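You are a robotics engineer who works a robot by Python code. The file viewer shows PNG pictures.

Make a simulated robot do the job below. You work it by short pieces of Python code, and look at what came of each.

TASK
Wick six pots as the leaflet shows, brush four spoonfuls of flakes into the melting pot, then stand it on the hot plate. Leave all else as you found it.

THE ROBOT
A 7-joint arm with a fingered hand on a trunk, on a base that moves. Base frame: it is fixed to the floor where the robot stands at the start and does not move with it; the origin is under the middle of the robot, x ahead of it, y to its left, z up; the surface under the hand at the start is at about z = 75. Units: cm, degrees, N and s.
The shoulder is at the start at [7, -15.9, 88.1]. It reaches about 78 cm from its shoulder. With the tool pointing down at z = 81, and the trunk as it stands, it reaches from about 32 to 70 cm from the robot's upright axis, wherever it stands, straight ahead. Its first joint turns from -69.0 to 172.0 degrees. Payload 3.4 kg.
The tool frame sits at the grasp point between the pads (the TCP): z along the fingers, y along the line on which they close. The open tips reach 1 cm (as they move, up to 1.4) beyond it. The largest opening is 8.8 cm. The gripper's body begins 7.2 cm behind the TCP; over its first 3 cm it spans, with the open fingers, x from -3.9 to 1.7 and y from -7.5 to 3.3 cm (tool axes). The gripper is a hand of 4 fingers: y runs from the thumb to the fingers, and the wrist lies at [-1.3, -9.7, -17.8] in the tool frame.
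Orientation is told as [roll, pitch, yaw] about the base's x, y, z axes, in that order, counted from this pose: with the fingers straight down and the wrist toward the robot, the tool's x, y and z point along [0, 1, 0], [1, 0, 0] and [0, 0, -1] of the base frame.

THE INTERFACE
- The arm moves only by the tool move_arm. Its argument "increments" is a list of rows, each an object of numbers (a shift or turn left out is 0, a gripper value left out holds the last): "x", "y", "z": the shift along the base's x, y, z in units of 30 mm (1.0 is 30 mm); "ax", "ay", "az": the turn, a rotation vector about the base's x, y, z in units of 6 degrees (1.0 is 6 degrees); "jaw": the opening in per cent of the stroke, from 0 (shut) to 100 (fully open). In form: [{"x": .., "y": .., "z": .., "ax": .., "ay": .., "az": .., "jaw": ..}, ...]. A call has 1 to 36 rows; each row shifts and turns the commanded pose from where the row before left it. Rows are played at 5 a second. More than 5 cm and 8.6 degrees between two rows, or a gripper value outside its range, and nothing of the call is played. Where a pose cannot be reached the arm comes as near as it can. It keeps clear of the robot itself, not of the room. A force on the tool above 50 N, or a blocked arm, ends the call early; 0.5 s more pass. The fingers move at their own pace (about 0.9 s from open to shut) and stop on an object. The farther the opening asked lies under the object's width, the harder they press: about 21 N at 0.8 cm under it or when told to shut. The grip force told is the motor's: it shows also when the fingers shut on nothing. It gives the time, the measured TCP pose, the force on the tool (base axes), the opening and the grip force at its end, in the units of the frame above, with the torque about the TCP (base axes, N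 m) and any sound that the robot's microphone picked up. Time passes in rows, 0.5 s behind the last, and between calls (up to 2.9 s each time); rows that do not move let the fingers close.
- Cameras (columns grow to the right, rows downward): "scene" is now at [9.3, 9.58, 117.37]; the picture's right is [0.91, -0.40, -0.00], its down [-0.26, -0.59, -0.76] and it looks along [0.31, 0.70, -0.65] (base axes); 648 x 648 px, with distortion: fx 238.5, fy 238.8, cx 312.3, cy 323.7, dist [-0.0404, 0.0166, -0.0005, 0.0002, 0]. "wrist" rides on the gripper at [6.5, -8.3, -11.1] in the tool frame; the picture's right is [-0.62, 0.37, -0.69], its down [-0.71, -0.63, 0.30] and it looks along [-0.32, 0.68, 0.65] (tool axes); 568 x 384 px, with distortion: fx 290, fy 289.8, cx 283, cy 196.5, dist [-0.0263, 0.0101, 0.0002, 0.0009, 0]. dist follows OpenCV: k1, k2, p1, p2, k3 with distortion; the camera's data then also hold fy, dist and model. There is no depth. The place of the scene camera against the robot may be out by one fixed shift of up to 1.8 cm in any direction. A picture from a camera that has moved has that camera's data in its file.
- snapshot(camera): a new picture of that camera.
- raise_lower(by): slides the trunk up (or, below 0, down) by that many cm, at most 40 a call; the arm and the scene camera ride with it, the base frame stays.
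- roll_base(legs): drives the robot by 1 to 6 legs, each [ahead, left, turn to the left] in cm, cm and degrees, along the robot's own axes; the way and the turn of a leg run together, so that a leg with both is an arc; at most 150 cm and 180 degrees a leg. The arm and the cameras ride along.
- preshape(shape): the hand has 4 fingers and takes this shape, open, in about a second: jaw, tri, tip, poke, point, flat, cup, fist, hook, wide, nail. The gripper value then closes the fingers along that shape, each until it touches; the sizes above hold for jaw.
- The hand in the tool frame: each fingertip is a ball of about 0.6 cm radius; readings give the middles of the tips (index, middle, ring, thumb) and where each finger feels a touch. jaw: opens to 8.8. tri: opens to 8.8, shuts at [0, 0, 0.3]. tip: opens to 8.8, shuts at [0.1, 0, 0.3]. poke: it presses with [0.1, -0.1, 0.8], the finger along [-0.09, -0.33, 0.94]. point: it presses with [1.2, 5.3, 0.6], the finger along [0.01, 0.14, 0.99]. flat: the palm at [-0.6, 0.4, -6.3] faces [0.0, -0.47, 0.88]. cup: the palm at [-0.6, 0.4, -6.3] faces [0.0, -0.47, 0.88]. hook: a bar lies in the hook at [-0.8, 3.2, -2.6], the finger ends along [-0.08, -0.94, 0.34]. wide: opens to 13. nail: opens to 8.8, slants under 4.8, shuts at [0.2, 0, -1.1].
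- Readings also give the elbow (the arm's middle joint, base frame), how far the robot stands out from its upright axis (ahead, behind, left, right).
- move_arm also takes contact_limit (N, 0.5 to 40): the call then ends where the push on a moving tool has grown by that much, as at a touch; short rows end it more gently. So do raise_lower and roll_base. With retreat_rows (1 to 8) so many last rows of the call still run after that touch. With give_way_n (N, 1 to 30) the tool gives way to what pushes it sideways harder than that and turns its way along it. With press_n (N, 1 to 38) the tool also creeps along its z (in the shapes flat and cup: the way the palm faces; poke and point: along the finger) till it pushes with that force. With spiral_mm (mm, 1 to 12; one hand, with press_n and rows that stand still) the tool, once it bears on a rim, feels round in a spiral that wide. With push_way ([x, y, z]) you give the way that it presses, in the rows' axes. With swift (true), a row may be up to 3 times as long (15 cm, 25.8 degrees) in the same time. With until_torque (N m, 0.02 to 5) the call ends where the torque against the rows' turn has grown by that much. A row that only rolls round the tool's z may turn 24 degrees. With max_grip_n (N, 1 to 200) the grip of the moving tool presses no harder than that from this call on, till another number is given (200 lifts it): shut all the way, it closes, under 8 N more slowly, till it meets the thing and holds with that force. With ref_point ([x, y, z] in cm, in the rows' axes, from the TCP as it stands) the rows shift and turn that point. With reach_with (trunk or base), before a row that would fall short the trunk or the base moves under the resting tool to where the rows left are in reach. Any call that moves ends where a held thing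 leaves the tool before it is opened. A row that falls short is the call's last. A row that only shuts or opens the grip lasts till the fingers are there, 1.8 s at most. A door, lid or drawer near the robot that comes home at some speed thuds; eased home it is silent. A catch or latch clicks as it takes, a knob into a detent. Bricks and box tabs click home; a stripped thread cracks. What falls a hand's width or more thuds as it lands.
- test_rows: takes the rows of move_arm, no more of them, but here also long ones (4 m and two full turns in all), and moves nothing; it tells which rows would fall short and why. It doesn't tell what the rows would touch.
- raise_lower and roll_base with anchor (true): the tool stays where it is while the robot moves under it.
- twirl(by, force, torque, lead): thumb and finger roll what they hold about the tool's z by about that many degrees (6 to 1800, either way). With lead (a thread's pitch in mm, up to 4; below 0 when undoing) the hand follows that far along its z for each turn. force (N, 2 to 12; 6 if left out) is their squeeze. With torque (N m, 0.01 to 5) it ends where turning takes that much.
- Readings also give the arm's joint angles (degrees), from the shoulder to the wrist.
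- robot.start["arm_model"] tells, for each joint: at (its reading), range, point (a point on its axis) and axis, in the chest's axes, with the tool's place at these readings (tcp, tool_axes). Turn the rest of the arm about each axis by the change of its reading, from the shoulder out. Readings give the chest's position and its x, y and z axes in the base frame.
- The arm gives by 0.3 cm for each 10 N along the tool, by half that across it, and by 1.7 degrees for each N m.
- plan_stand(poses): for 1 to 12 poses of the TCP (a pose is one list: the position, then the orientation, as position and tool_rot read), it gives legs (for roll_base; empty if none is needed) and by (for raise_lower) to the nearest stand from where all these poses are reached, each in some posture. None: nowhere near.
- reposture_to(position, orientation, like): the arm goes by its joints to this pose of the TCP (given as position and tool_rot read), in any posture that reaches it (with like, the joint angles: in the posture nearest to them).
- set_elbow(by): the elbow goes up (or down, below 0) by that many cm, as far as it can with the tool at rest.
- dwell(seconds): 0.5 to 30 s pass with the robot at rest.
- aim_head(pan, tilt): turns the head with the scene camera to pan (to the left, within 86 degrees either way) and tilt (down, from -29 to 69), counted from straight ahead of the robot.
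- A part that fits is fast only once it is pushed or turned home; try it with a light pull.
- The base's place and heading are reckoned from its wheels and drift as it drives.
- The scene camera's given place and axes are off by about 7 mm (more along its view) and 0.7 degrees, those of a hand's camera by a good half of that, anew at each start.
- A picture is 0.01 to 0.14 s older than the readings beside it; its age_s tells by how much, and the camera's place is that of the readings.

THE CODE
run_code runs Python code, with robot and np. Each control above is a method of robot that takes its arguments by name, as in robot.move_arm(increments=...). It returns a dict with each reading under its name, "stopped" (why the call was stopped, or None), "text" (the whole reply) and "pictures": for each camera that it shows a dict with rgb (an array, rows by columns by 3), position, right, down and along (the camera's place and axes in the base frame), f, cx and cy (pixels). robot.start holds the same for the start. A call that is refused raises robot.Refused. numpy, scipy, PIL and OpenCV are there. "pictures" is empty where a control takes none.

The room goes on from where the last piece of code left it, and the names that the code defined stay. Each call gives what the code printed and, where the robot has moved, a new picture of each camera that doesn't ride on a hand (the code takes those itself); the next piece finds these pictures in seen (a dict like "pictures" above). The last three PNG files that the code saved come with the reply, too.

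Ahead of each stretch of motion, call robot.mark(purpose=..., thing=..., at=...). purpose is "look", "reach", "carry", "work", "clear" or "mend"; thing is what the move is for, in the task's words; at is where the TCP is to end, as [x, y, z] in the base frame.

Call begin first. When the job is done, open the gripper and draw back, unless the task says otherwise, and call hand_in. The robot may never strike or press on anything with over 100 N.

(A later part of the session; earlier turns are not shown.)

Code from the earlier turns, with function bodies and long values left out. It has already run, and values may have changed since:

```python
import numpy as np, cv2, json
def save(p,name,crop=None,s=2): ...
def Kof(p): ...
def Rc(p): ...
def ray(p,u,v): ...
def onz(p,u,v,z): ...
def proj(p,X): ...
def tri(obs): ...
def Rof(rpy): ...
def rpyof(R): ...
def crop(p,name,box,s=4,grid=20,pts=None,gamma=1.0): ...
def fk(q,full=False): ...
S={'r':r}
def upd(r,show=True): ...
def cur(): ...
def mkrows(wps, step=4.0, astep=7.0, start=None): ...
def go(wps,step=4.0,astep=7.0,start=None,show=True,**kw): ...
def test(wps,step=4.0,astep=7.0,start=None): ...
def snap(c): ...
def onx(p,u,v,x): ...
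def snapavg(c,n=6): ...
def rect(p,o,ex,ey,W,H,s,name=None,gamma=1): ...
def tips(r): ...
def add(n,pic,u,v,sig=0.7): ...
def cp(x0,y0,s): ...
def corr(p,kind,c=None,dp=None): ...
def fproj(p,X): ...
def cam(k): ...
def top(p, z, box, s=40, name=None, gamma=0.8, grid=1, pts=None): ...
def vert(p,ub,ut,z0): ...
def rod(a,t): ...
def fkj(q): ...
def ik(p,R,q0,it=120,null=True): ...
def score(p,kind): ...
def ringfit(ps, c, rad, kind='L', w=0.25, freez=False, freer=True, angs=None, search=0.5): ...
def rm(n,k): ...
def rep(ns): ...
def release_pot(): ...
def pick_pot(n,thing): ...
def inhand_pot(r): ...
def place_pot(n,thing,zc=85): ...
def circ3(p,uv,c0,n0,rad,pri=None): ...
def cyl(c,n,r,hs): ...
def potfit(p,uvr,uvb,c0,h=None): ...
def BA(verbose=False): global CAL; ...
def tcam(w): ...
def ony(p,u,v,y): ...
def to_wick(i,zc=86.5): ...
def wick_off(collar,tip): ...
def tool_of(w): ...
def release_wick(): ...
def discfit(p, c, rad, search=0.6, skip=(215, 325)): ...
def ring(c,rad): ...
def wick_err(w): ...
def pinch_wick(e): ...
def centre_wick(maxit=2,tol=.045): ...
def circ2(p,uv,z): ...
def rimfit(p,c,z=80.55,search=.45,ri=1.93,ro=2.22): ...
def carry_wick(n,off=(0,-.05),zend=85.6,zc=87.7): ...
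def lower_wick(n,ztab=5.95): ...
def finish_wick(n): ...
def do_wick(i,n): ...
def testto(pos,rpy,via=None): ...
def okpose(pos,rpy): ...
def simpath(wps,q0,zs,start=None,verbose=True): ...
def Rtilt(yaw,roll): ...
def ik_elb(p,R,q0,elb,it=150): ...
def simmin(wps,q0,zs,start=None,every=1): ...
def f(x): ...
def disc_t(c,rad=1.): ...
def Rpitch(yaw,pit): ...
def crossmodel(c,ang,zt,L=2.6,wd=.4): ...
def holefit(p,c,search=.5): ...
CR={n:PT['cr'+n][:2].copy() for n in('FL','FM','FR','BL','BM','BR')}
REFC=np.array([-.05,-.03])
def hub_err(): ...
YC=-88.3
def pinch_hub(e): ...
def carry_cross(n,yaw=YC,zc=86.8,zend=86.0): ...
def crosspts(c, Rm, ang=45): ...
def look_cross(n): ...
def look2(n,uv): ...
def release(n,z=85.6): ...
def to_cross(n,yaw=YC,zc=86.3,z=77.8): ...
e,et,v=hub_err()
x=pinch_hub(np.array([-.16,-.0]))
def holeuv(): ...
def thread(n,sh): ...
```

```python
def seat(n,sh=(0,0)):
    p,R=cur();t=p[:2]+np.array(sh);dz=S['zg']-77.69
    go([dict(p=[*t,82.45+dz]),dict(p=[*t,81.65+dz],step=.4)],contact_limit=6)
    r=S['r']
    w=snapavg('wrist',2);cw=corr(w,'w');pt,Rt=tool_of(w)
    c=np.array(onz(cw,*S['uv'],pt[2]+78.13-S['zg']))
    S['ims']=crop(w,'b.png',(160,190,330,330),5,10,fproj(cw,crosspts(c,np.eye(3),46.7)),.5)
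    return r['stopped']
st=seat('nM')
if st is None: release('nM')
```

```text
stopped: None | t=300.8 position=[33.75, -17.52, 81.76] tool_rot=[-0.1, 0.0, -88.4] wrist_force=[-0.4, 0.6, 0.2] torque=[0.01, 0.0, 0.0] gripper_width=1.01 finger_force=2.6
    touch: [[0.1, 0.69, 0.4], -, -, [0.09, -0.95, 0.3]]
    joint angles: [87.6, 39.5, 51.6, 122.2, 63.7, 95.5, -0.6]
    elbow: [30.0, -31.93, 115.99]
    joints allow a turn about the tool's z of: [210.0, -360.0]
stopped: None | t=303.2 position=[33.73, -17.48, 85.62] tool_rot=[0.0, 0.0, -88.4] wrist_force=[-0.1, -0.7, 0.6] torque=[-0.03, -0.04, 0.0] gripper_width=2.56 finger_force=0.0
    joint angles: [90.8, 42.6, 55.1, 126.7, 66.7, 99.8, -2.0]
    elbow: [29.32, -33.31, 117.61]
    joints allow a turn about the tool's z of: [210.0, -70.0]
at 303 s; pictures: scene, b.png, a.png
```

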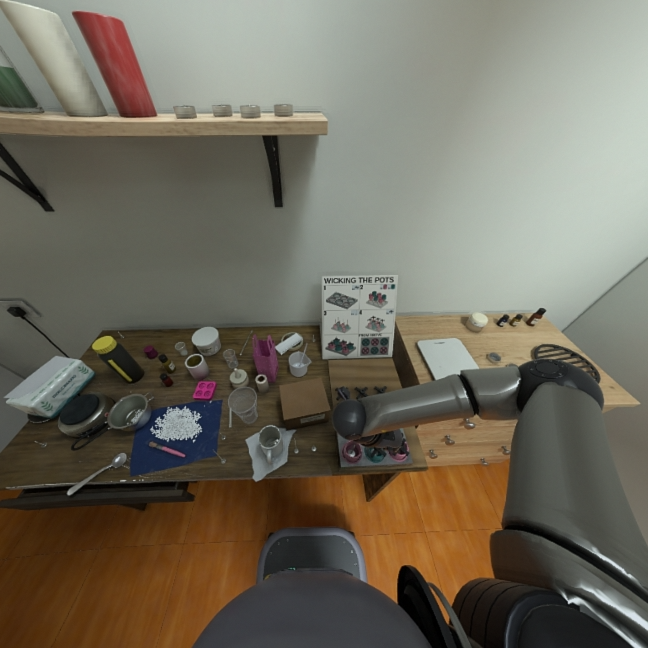

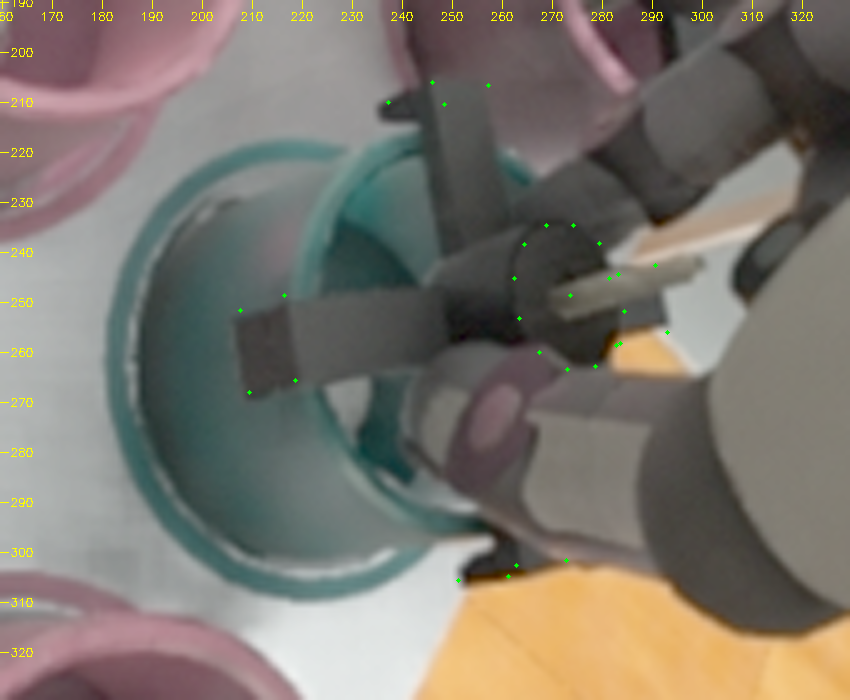

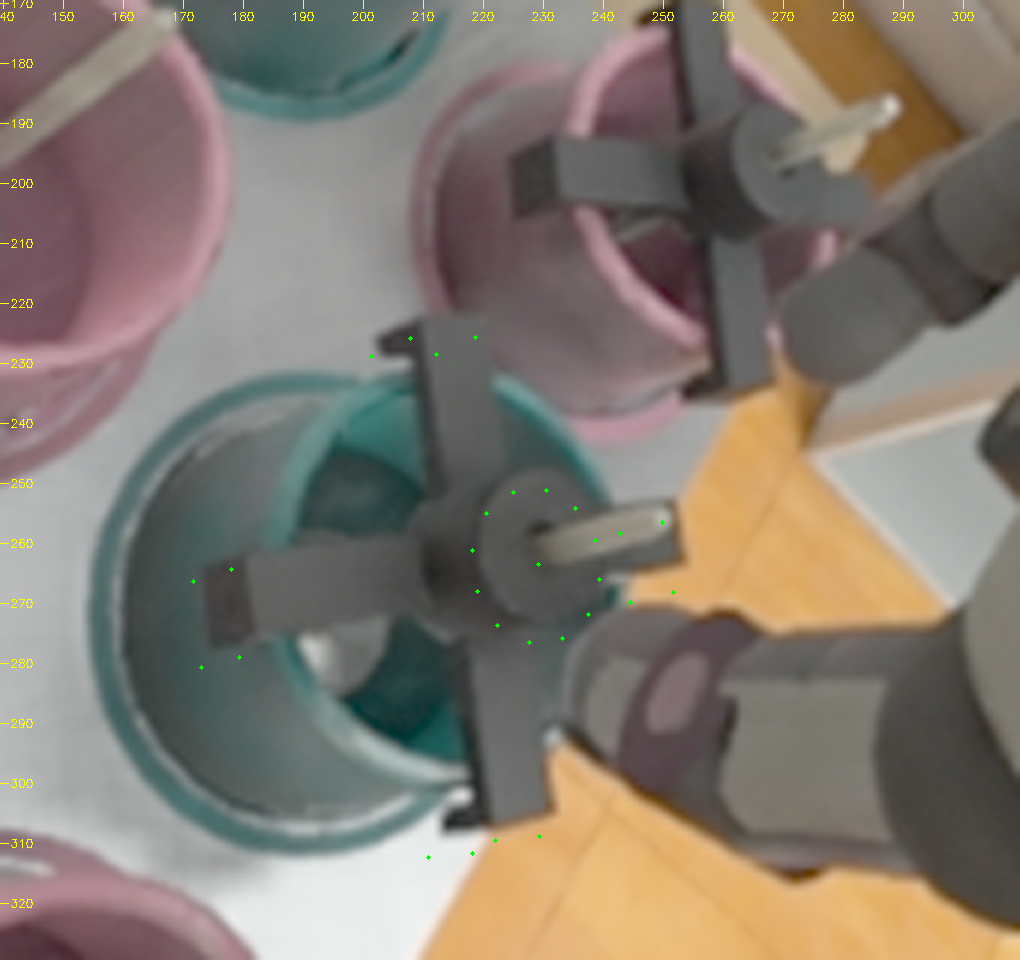

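```python
p,R=cur();yaw=-3;zc=86.3
t=CR['FL']-Rof([0,0,yaw])[:2,:2]@REFC
d=t-p[:2];d/=np.linalg.norm(d)
wps=[dict(p=[*(p[:2]+.3*d),zc-.3]),dict(p=[*(p[:2]+2*d),zc]),dict(p=[*(t-1*d),zc],R=[0,0,yaw],jaw=31),dict(p=[*(t-.2*d),84.8]),dict(p=[*t,82.5]),dict(p=[*t,80.3],step=2.2),dict(p=[*t,77.8])]
print(test(wps))
```

```text
20 every row is in reach
fingertips at the last pose, as now bent (base frame): [[48.5, -10.8, 77.3], [46.2, -11.4, 81.7], [45.8, -12.8, 82.4], [44.4, -10.6, 77.4]]
{'stopped': None, 'text': 'every row is in reach\nfingertips at the last pose, as now bent (base frame): [[48.5, -10.8, 77.3], [46.2, -11.4, 81.7], [45.8, -12.8, 82.4], [44.4, -10.6, 77.4]]', 'every row is in reach': '', 'fingertips at the last pose, as now bent (base frame)': [[48.5, -10.8, 77.3], [46.2, -11.4, 81.7], [45.8, -12.8, 82.4], [44.4, -10.6, 77.4]], 'pictures': {}}
at 303 s; pictures: scene
```

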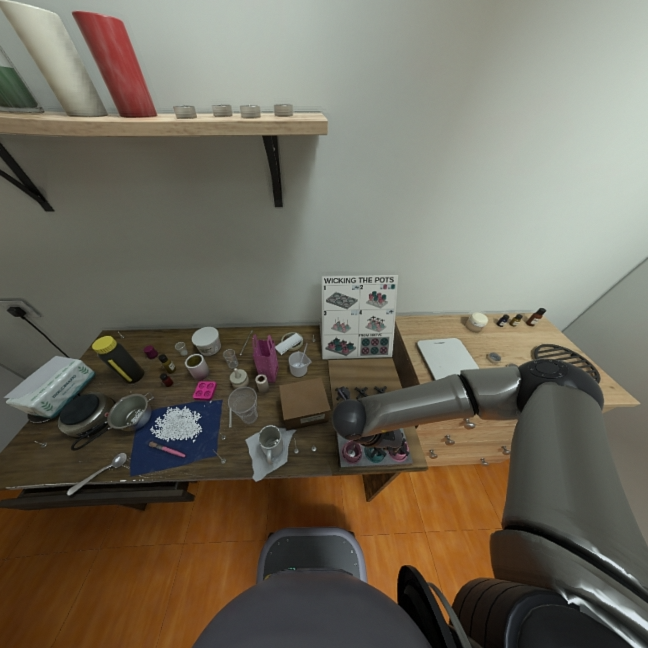

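```python
robot.mark(purpose="reach", thing="centring cross", at=[float(t[0]),float(t[1]),77.8])
go(wps[:-1])
w=snapavg('wrist',2);crop(w,'a.png',(0,0,568,384),2,50,None,.6)
s=snapavg('scene',2);crop(s,'b.png',(300,360,420,480),8,10,None,.6)
```

```text
stopped: None | t=307.5 position=[46.54, -10.64, 80.21] tool_rot=[0.4, 0.2, -2.8] wrist_force=[0.4, 0.3, 0.1] torque=[0.01, 0.0, -0.01] gripper_width=2.56 finger_force=0.1
    joint angles: [95.4, 36.6, 40.4, 112.3, 24.8, 52.4, -63.7]
    elbow: [30.66, -31.26, 119.08]
    joints allow a turn about the tool's z of: [300.0, -210.0]
at 308 s; pictures: scene, a.png, b.png
```

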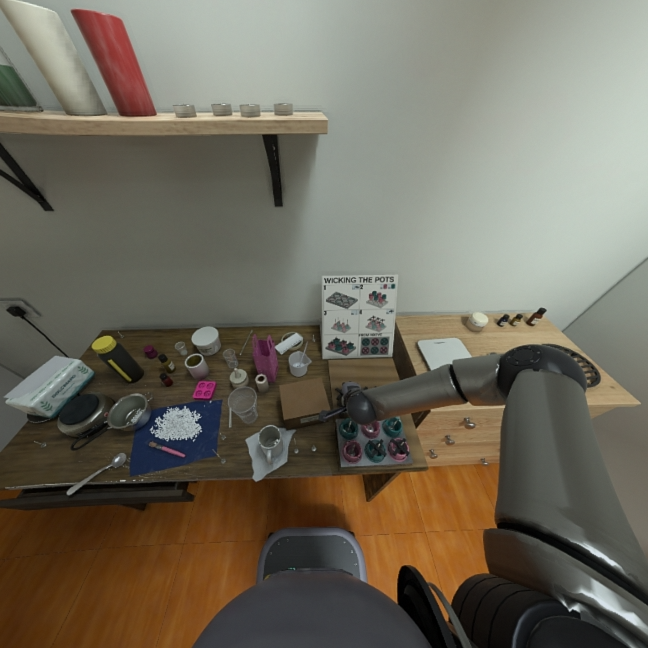

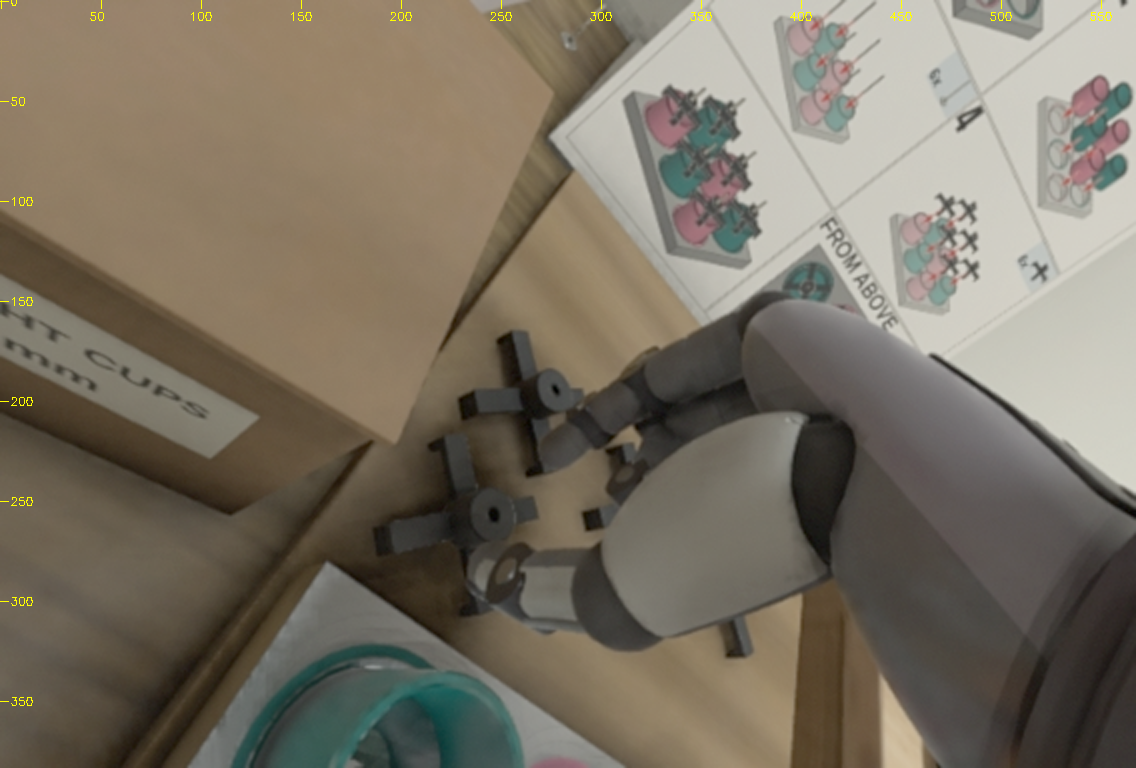

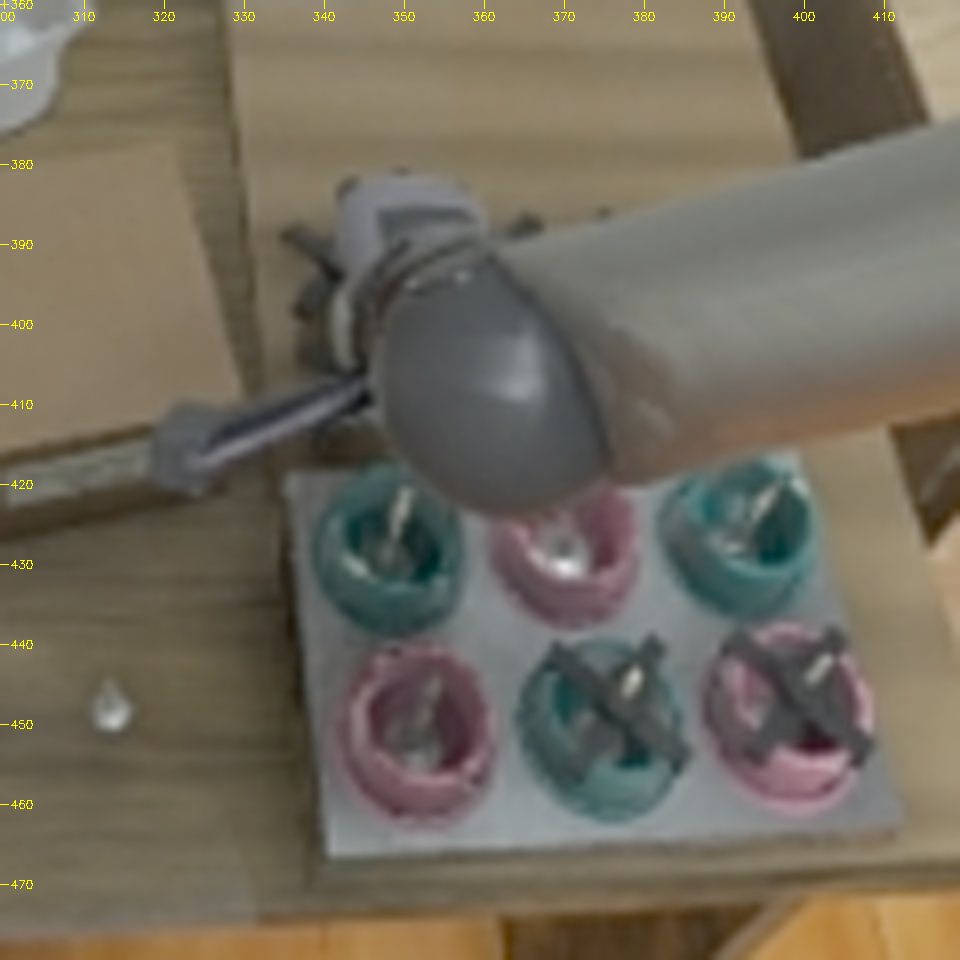

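```python
def hole_on_board(n):
    w=snapavg('wrist',3);cw=corr(w,'w');pt,Rt=tool_of(w);p,R=cur();dz=(pt[2]-p[2])/2
    c,v=holefit(cw,[*CR[n],78.13+dz]);g=Rt.T@(c-pt);print('hole',c,v,'in tool',g)
    return Rt[:2,:2]@(g[:2]-REFC)
REFC=np.array([-.08,.03])
e=hole_on_board('FL');print(e)
p,R=cur()
if np.linalg.norm(e)<.4:
    t=p[:2]+e
    go([dict(p=[*t,79.3]),dict(p=[*t,77.78],step=.8)],contact_limit=6)
    e,et,v=hub_err();print(e,et,v)
```

```text
hole [ 46.56 -10.81  78.16] 0.81 in tool [-0.19  0.12  2.11]
[ 0.08 -0.11]
stopped: None | t=308.9 position=[46.7, -10.84, 77.91] tool_rot=[0.3, 0.1, -2.8] wrist_force=[-0.4, -0.8, -0.5] torque=[-0.01, 0.01, -0.01] gripper_width=2.56 finger_force=0.1
    joint angles: [91.1, 35.8, 41.2, 108.5, 22.0, 51.4, -62.6]
    elbow: [30.78, -30.54, 117.09]
    joints allow a turn about the tool's z of: [300.0, -210.0]
hole [ 46.46 -10.83  78.08] 0.83 in tool [-0.02 -0.05 -0.27]
[-0.08  0.07] [ 0.06 -0.08] 0.83
at 309 s; pictures: scene, a.png
```

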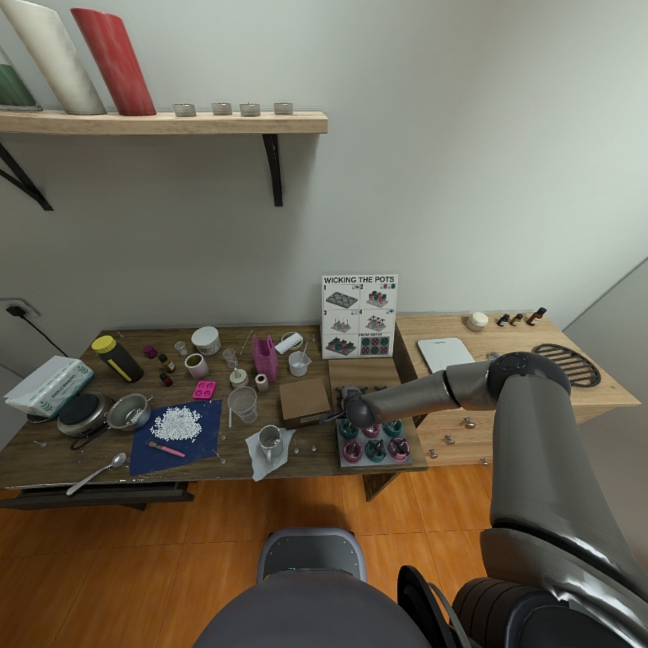

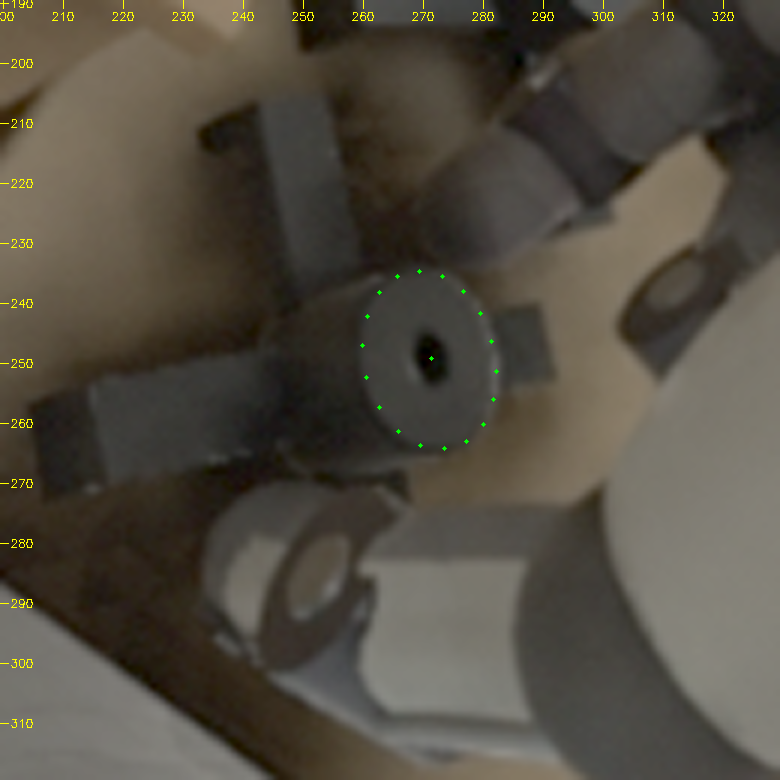

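```python
x=pinch_hub(np.array([0,0.]));print('x off',x)
if x is not None and abs(x)<.22:
    carry_cross('nL',yaw=-92.5);print(look_cross('nL'))
```

```text
stopped: None | t=310.2 position=[46.67, -10.84, 77.94] tool_rot=[0.4, 0.2, -2.8] wrist_force=[-0.1, -0.8, 0.5] torque=[-0.03, -0.04, -0.03] gripper_width=0.8 finger_force=2.5
    mean force: [0.12, -0.07, 0.26]
    touch: [[0.14, 0.72, 0.5], -, -, [0.1, -0.86, 0.31]]
    joint angles: [91.1, 35.8, 41.2, 108.6, 22.0, 51.5, -62.6]
    elbow: [30.78, -30.54, 117.09]
    joints allow a turn about the tool's z of: [300.0, -210.0]
[0.1, 1.16, 0.35] [0.02, -1.37, 0.32]
x off 0.12000000000000001
stopped: None | t=315.0 position=[33.7, -11.12, 85.89] tool_rot=[-0.2, 0.0, -92.4] wrist_force=[0.7, 0.5, -0.4] torque=[0.03, 0.04, 0.0] gripper_width=0.79 finger_force=2.5
    touch: [[0.08, 0.69, 0.48], -, -, [0.08, -0.88, 0.32]]
    joint angles: [91.8, 27.5, 56.6, 120.0, 79.2, 98.1, 7.7]
    elbow: [32.83, -27.01, 118.53]
    joints allow a turn about the tool's z of: [200.0, -360.0]
hole [ 33.89 -11.28  86.04] 0.7 rim [ 33.87 -11.39  80.55] 1.66 shift [-0.02 -0.11]
(array([-0.02, -0.11]), np.float64(0.7), np.float64(1.66))
at 315 s; pictures: scene, a.png
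```

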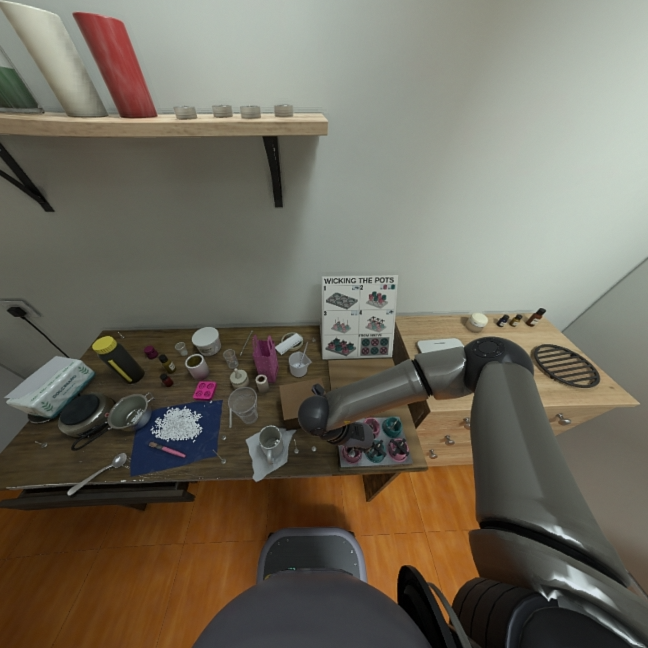

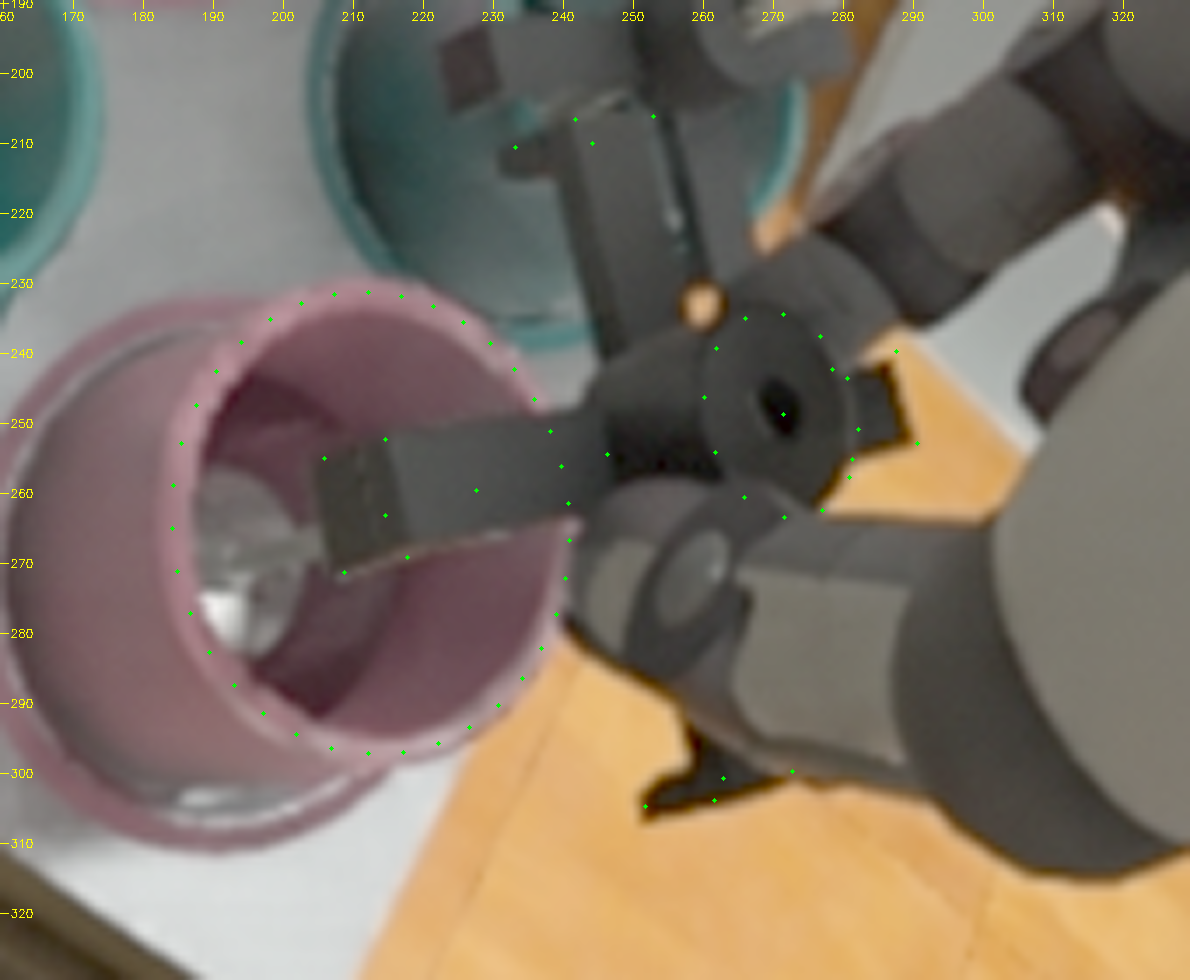

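```python
S['zg']=77.88
print(thread('nL',[-0.04,-0.06]))
```

```text
[271.48 248.64]
stopped: None | t=316.9 position=[33.79, -11.18, 82.97] tool_rot=[-0.3, 0.0, -92.4] wrist_force=[-0.8, 0.3, -0.4] torque=[-0.02, -0.03, -0.02] gripper_width=0.79 finger_force=2.6
    touch: [[0.06, 0.65, 0.58], -, -, [0.04, -0.91, 0.35]]
    joint angles: [88.6, 25.9, 54.3, 116.5, 76.2, 95.4, 7.7]
    elbow: [33.13, -25.72, 117.08]
    joints allow a turn about the tool's z of: [190.0, -360.0]
tcp [ 33.8  -11.19  83.  ] hole [ 33.79 -11.18  83.25] rim [ 33.69 -11.34  80.55] 1.05 shift [-0.11 -0.16]
[-0.11 -0.16]
at 317 s; pictures: scene, a.png
```

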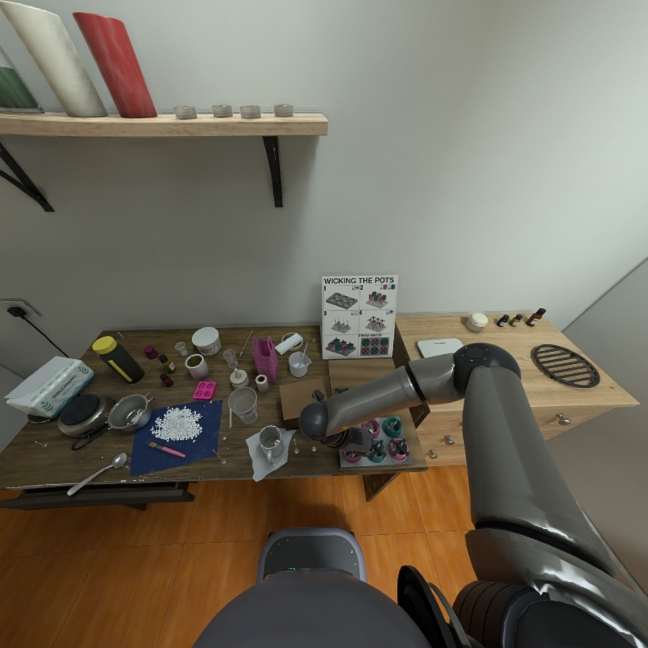

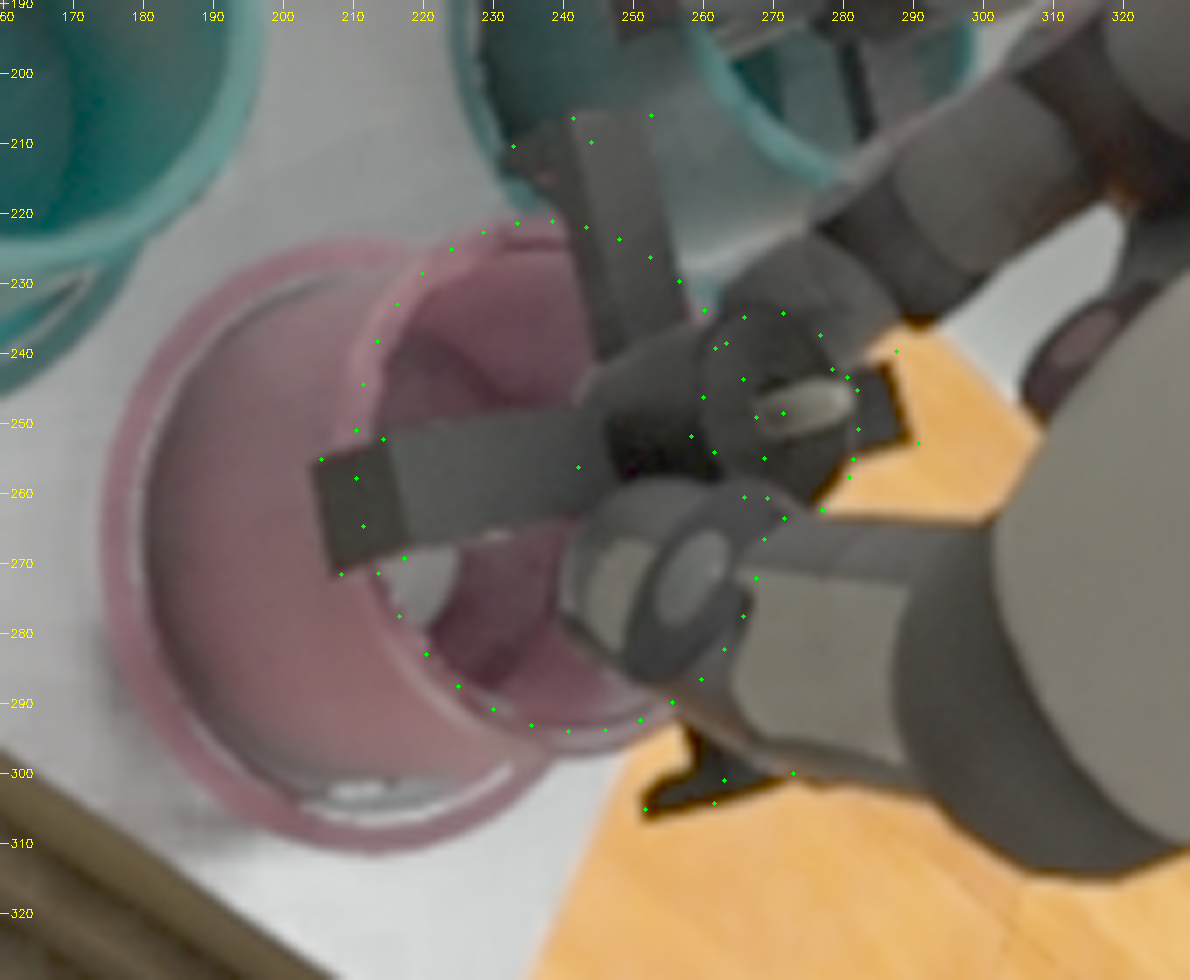

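```python
st=seat('nL',(-.11,-.1))
if st is None: release('nL')
```

```text
stopped: None | t=318.0 position=[33.62, -11.22, 81.95] tool_rot=[-0.3, -0.1, -92.4] wrist_force=[0.2, -0.6, -0.8] torque=[-0.01, 0.02, -0.04] gripper_width=0.79 finger_force=2.6
    touch: [[0.14, 0.69, 0.49], -, -, [0.11, -0.9, 0.36]]
    joint angles: [87.2, 25.2, 53.5, 115.4, 75.1, 94.5, 8.1]
    elbow: [33.48, -25.62, 116.31]
    joints allow a turn about the tool's z of: [190.0, -360.0]
stopped: None | t=320.2 position=[33.75, -11.35, 85.58] tool_rot=[-0.2, 0.0, -92.4] wrist_force=[0.3, -0.4, 0.0] torque=[0.02, 0.01, 0.01] gripper_width=2.66 finger_force=0.1
    joint angles: [91.9, 27.2, 55.6, 119.8, 79.0, 97.1, 7.8]
    elbow: [33.08, -26.27, 118.29]
    joints allow a turn about the tool's z of: [200.0, -360.0]
at 320 s; pictures: scene, b.png, a.png
```

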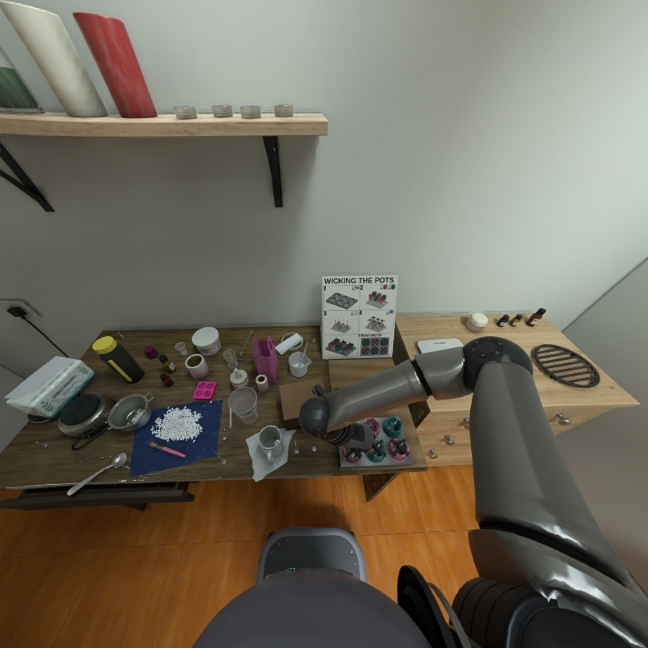

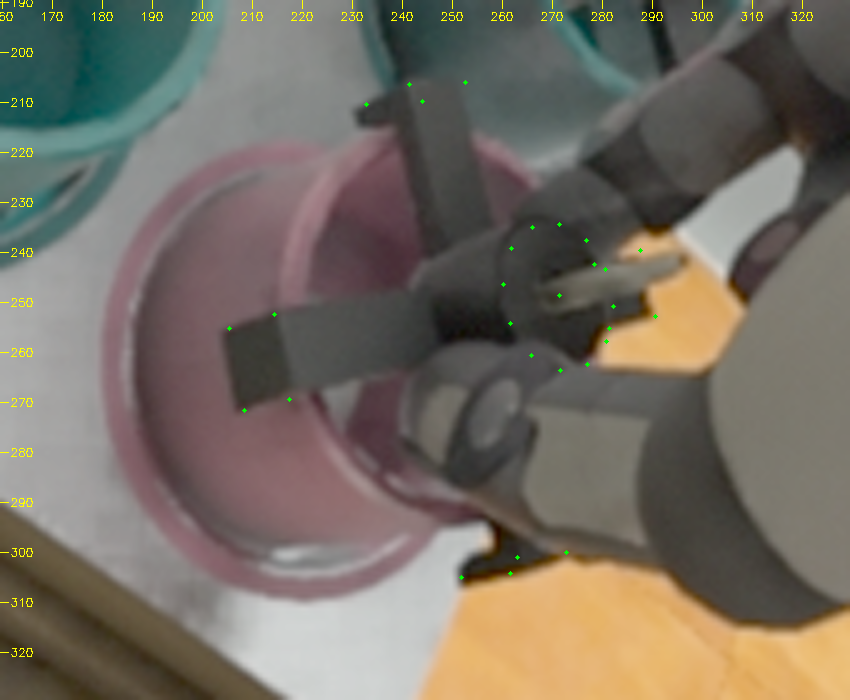

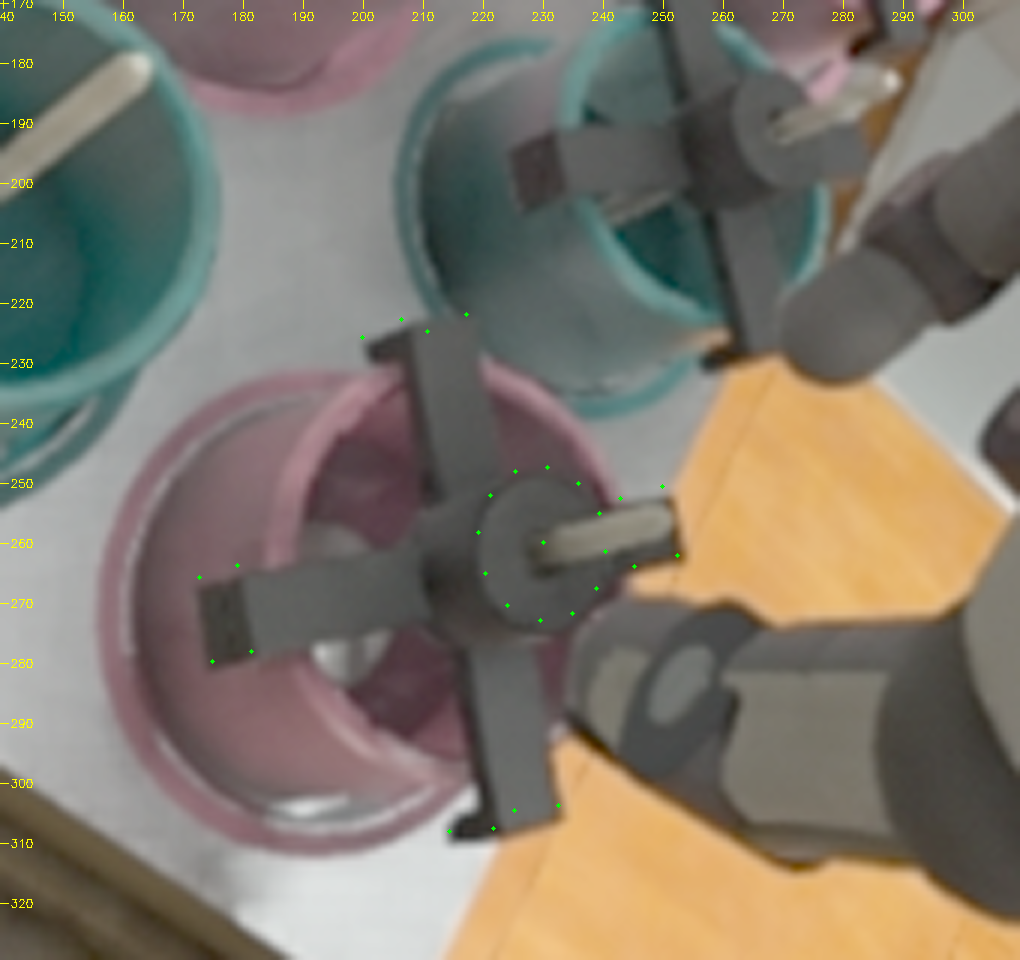

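```python
def to_cross(n,yaw=YC,zc=86.3,z=77.75):
    p,R=cur();t=CR[n]-Rof([0,0,yaw])[:2,:2]@REFC
    robot.mark(purpose="reach", thing="centring cross", at=[float(t[0]),float(t[1]),z])
    d=t-p[:2];d/=np.linalg.norm(d)
    go([dict(p=[*(p[:2]+.3*d),zc-.3]),dict(p=[*(p[:2]+2*d),zc]),dict(p=[*(t-2*d),zc],R=[0,0,yaw],jaw=31),dict(p=[*(t-.4*d),84.8]),dict(p=[*t,82.5]),dict(p=[*t,80.3],step=2.2)],show=False)
    e=hole_on_board(n);p,R=cur()
    assert np.linalg.norm(e)<.45,e
    t=p[:2]+e
    go([dict(p=[*t,79.3]),dict(p=[*t,z],step=.8)],contact_limit=6)
    return hub_err()
print(to_cross('BR'))
```

```text
hole [ 51.81 -23.47  78.19] 0.84 in tool [-0.15  0.1   2.25]
stopped: None | t=324.5 position=[51.93, -23.39, 77.62] tool_rot=[-0.1, -0.3, -88.4] wrist_force=[0.1, 0.0, 0.4] torque=[0.0, 0.0, 0.01] gripper_width=2.66 finger_force=0.0
    joint angles: [84.7, 27.7, 50.5, 73.4, 71.3, 77.5, -34.6]
    elbow: [32.49, -26.71, 114.51]
    joints allow a turn about the tool's z of: [60.0, -200.0]
hole [ 51.87 -23.66  78.22] 0.8 in tool [-0.12  0.11 -0.42]
(array([-0.04, -0.08]), array([-0.04,  0.08]), np.float64(0.8))
at 324 s; pictures: scene, a.png
```

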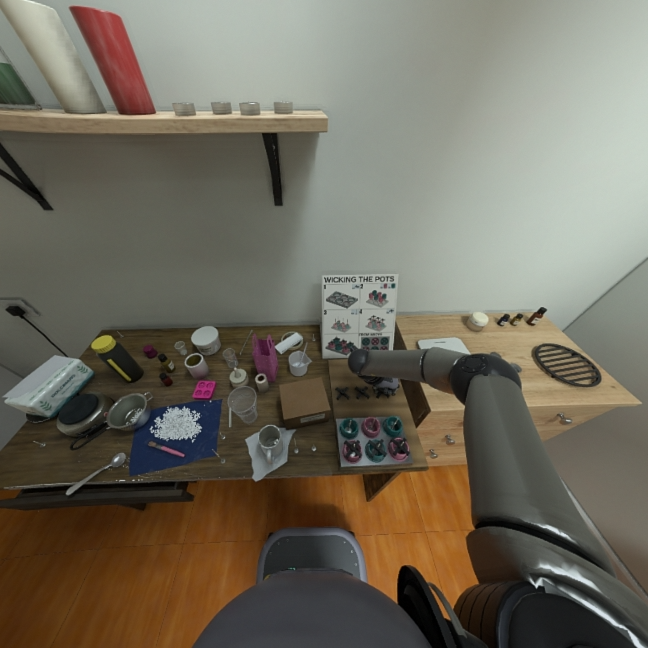

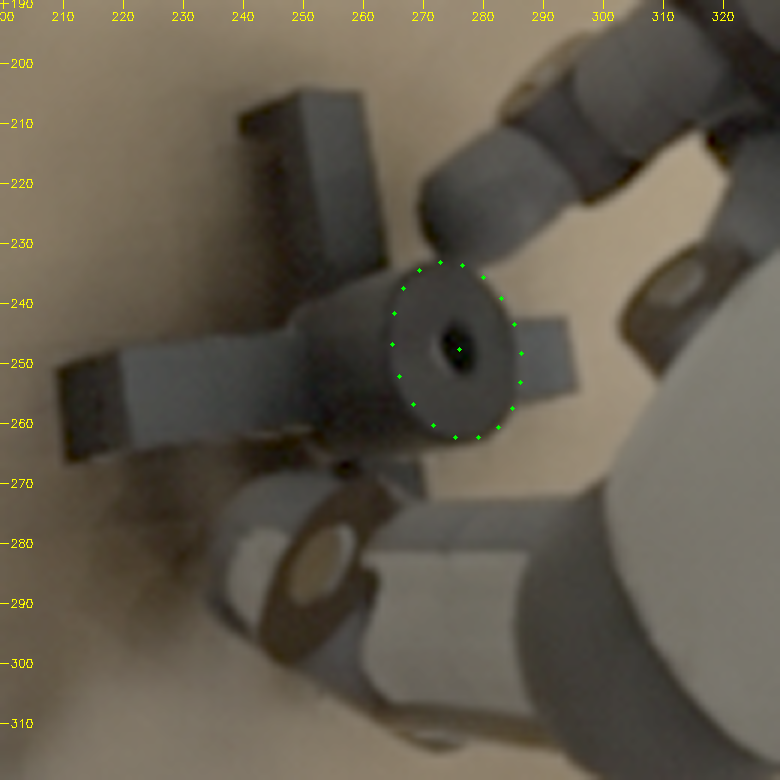

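```python
x=pinch_hub(np.array([0,0.]));print('x off',x);S['zg']=77.7
if x is not None and abs(x)<.22:
    carry_cross('fR');print(look_cross('fR'))
```

```text
stopped: None | t=325.7 position=[51.92, -23.42, 77.63] tool_rot=[-0.1, -0.3, -88.4] wrist_force=[-0.1, -0.1, 0.1] torque=[-0.02, 0.01, 0.01] gripper_width=1.26 finger_force=2.1
    mean force: [0.0, -0.26, 0.21]
    touch: [[0.15, 0.84, 0.22], -, -, [0.08, -0.86, 0.19]]
    joint angles: [84.7, 27.7, 50.5, 73.4, 71.3, 77.5, -34.5]
    elbow: [32.49, -26.71, 114.51]
    joints allow a turn about the tool's z of: [60.0, -200.0]
[0.13, 1.24, 0.3] [0.0, -1.17, 0.32]
x off 0.11499999999999999
stopped: None | t=328.4 position=[40.21, -23.84, 86.14] tool_rot=[-0.1, 0.3, -88.3] wrist_force=[0.2, -0.5, -0.4] torque=[0.01, -0.03, 0.01] gripper_width=1.11 finger_force=2.5
    touch: [[-0.02, 0.91, 0.45], -, -, [-0.02, -0.79, 0.28]]
    joint angles: [100.8, 47.8, 47.0, 116.2, 66.8, 90.2, -18.8]
    elbow: [27.28, -35.01, 121.03]
    joints allow a turn about the tool's z of: [220.0, -310.0]
hole [ 40.15 -24.09  86.55] 0.72 rim [ 39.92 -23.73  80.55] 1.59 shift [-0.23  0.35]
(array([-0.23,  0.35]), np.float64(0.72), np.float64(1.59))
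at 328 s; pictures: scene, a.png
```

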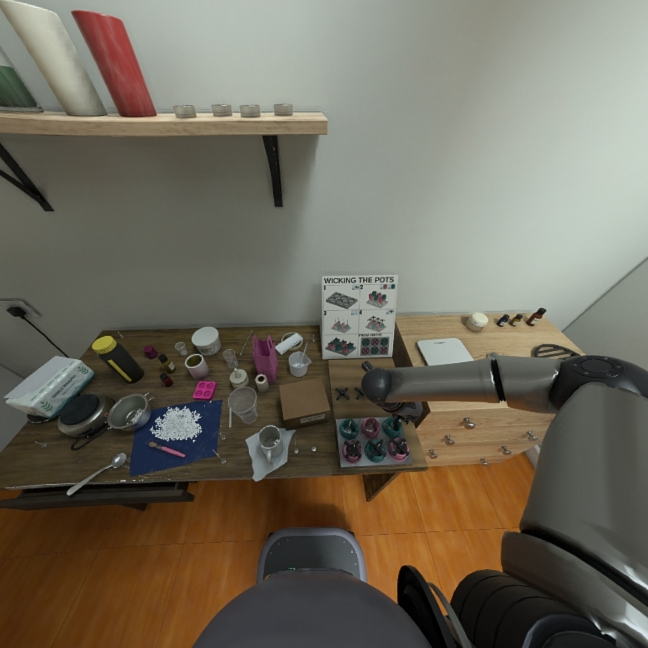

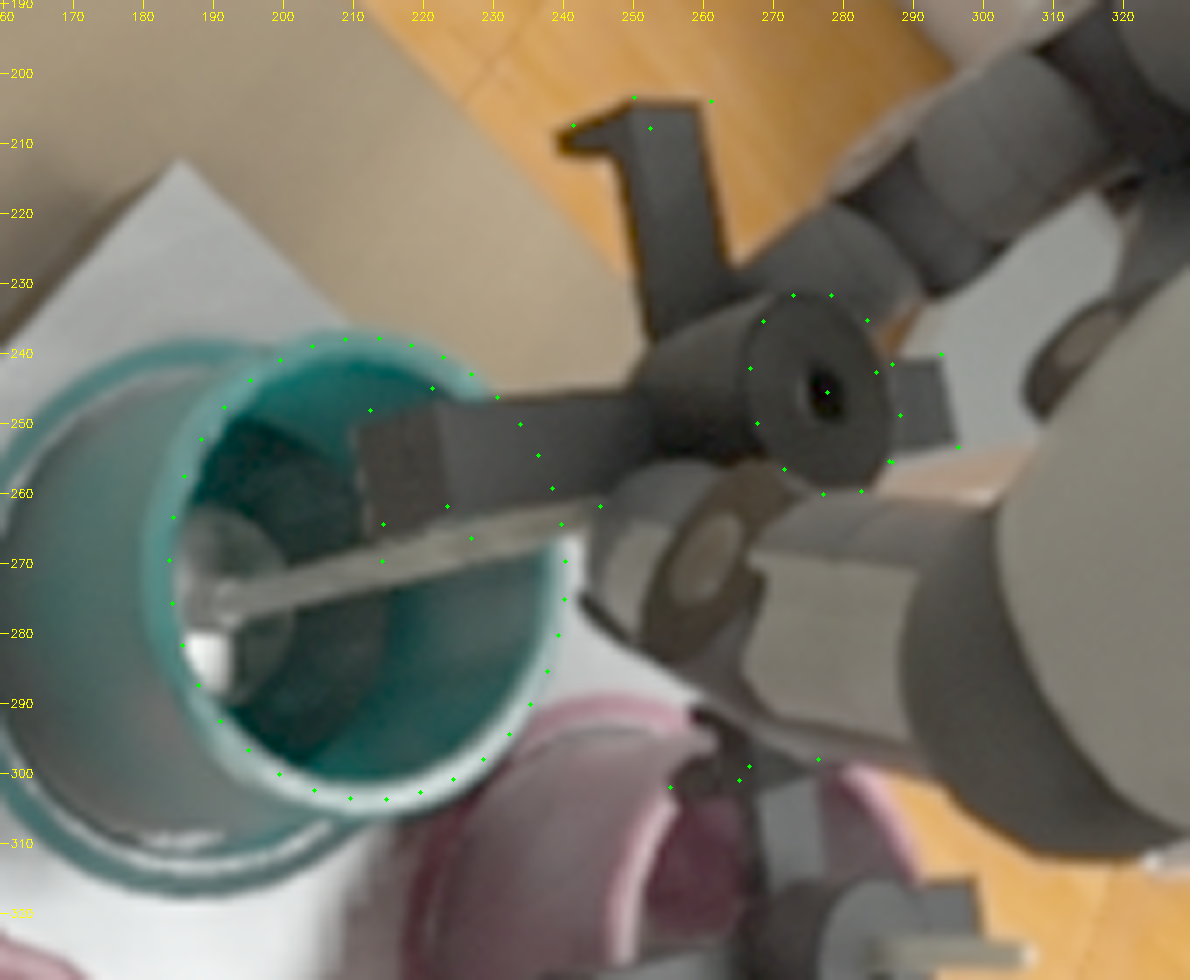

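```python
print(thread('fR',[-0.19,0.37]))
```

```text
[277.74 245.62]
stopped: None | t=330.4 position=[40.0, -23.25, 82.89] tool_rot=[-0.1, 0.2, -88.3] wrist_force=[-0.3, -0.4, -0.2] torque=[-0.01, 0.0, 0.02] gripper_width=1.11 finger_force=2.7
    touch: [[0.05, 0.94, 0.38], -, -, [0.09, -0.74, 0.36]]
    joint angles: [96.0, 44.5, 45.9, 112.8, 64.8, 87.1, -16.1]
    elbow: [28.71, -33.91, 119.29]
    joints allow a turn about the tool's z of: [220.0, -310.0]
tcp [ 40.06 -23.34  82.9 ] hole [ 39.92 -23.61  83.33] rim [ 39.93 -23.72  80.55] 1.21 shift [ 0.01 -0.11]
[ 0.01 -0.11]
at 330 s; pictures: scene, a.png
```

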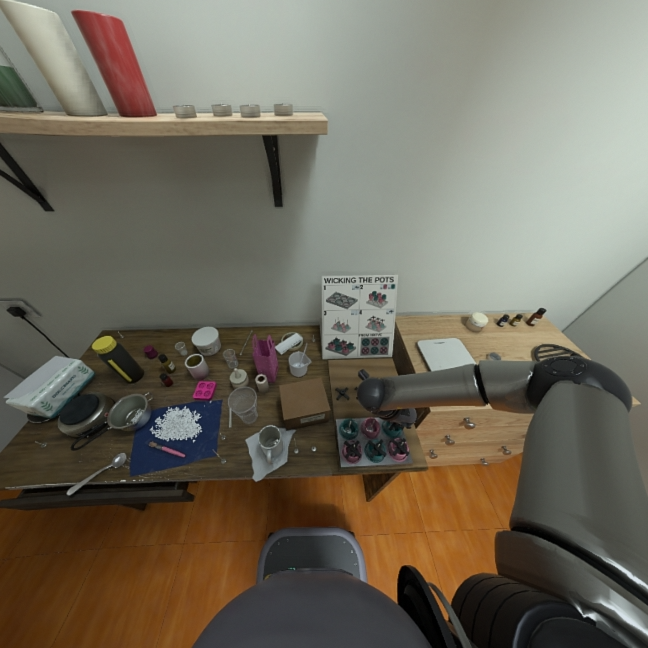

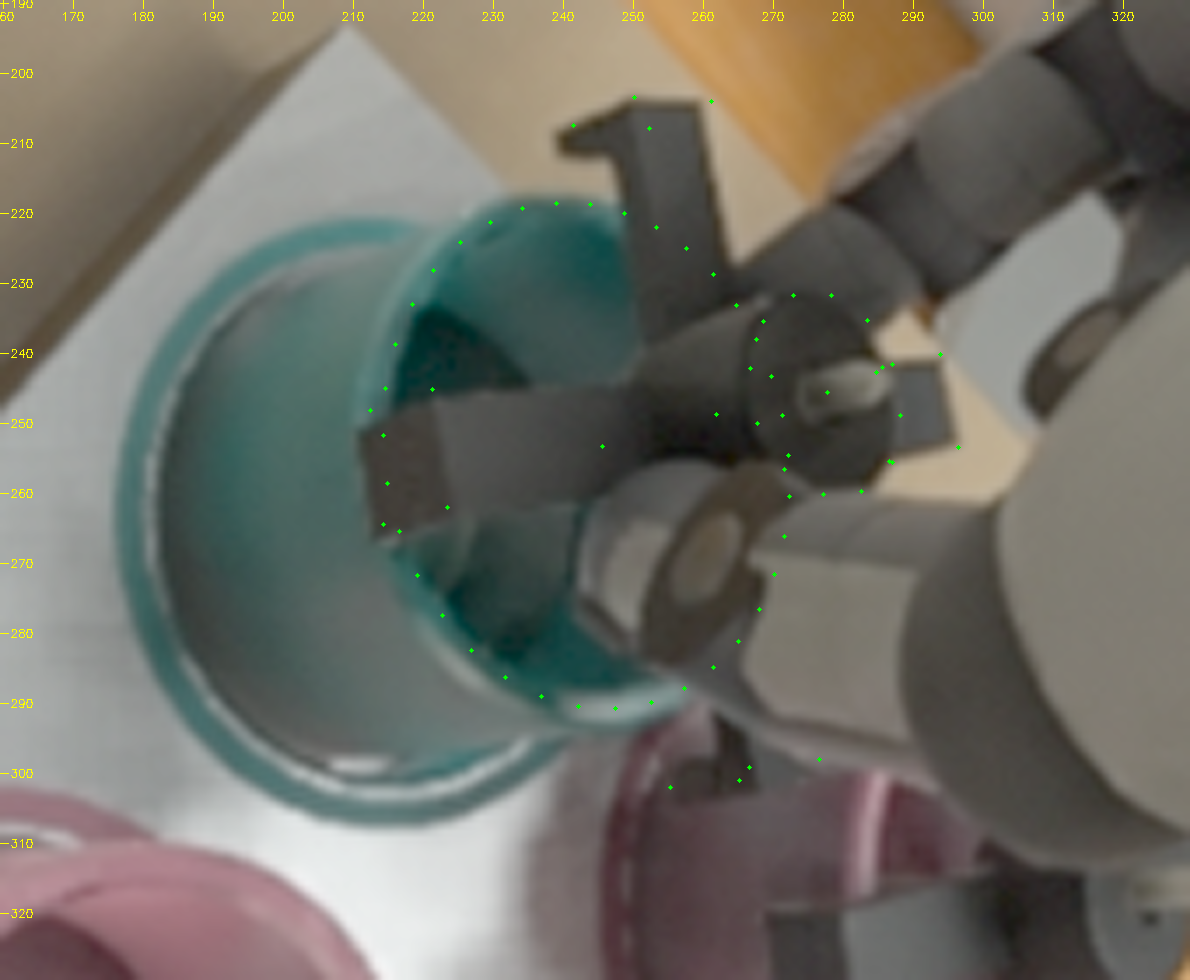

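```python
st=seat('fR',(0.02,-.15))
if st is None: release('fR')
```

```text
stopped: None | t=331.5 position=[40.03, -23.3, 81.6] tool_rot=[-0.1, 0.2, -88.3] wrist_force=[-0.7, 0.0, 0.3] torque=[0.0, 0.01, 0.0] gripper_width=1.11 finger_force=2.6
    touch: [[0.03, 0.91, 0.4], -, -, [0.01, -0.69, 0.25]]
    joint angles: [93.0, 44.0, 46.8, 110.8, 63.2, 86.4, -16.0]
    elbow: [28.37, -33.85, 118.2]
    joints allow a turn about the tool's z of: [220.0, -310.0]
stopped: None | t=333.7 position=[40.11, -23.25, 85.51] tool_rot=[-0.1, 0.3, -88.3] wrist_force=[0.2, -0.1, -0.5] torque=[-0.01, 0.0, 0.05] gripper_width=2.71 finger_force=0.0
    joint angles: [99.1, 46.9, 47.5, 115.6, 66.3, 90.0, -17.9]
    elbow: [27.62, -34.7, 120.84]
    joints allow a turn about the tool's z of: [220.0, -310.0]
at 334 s; pictures: scene, b.png, a.png
```

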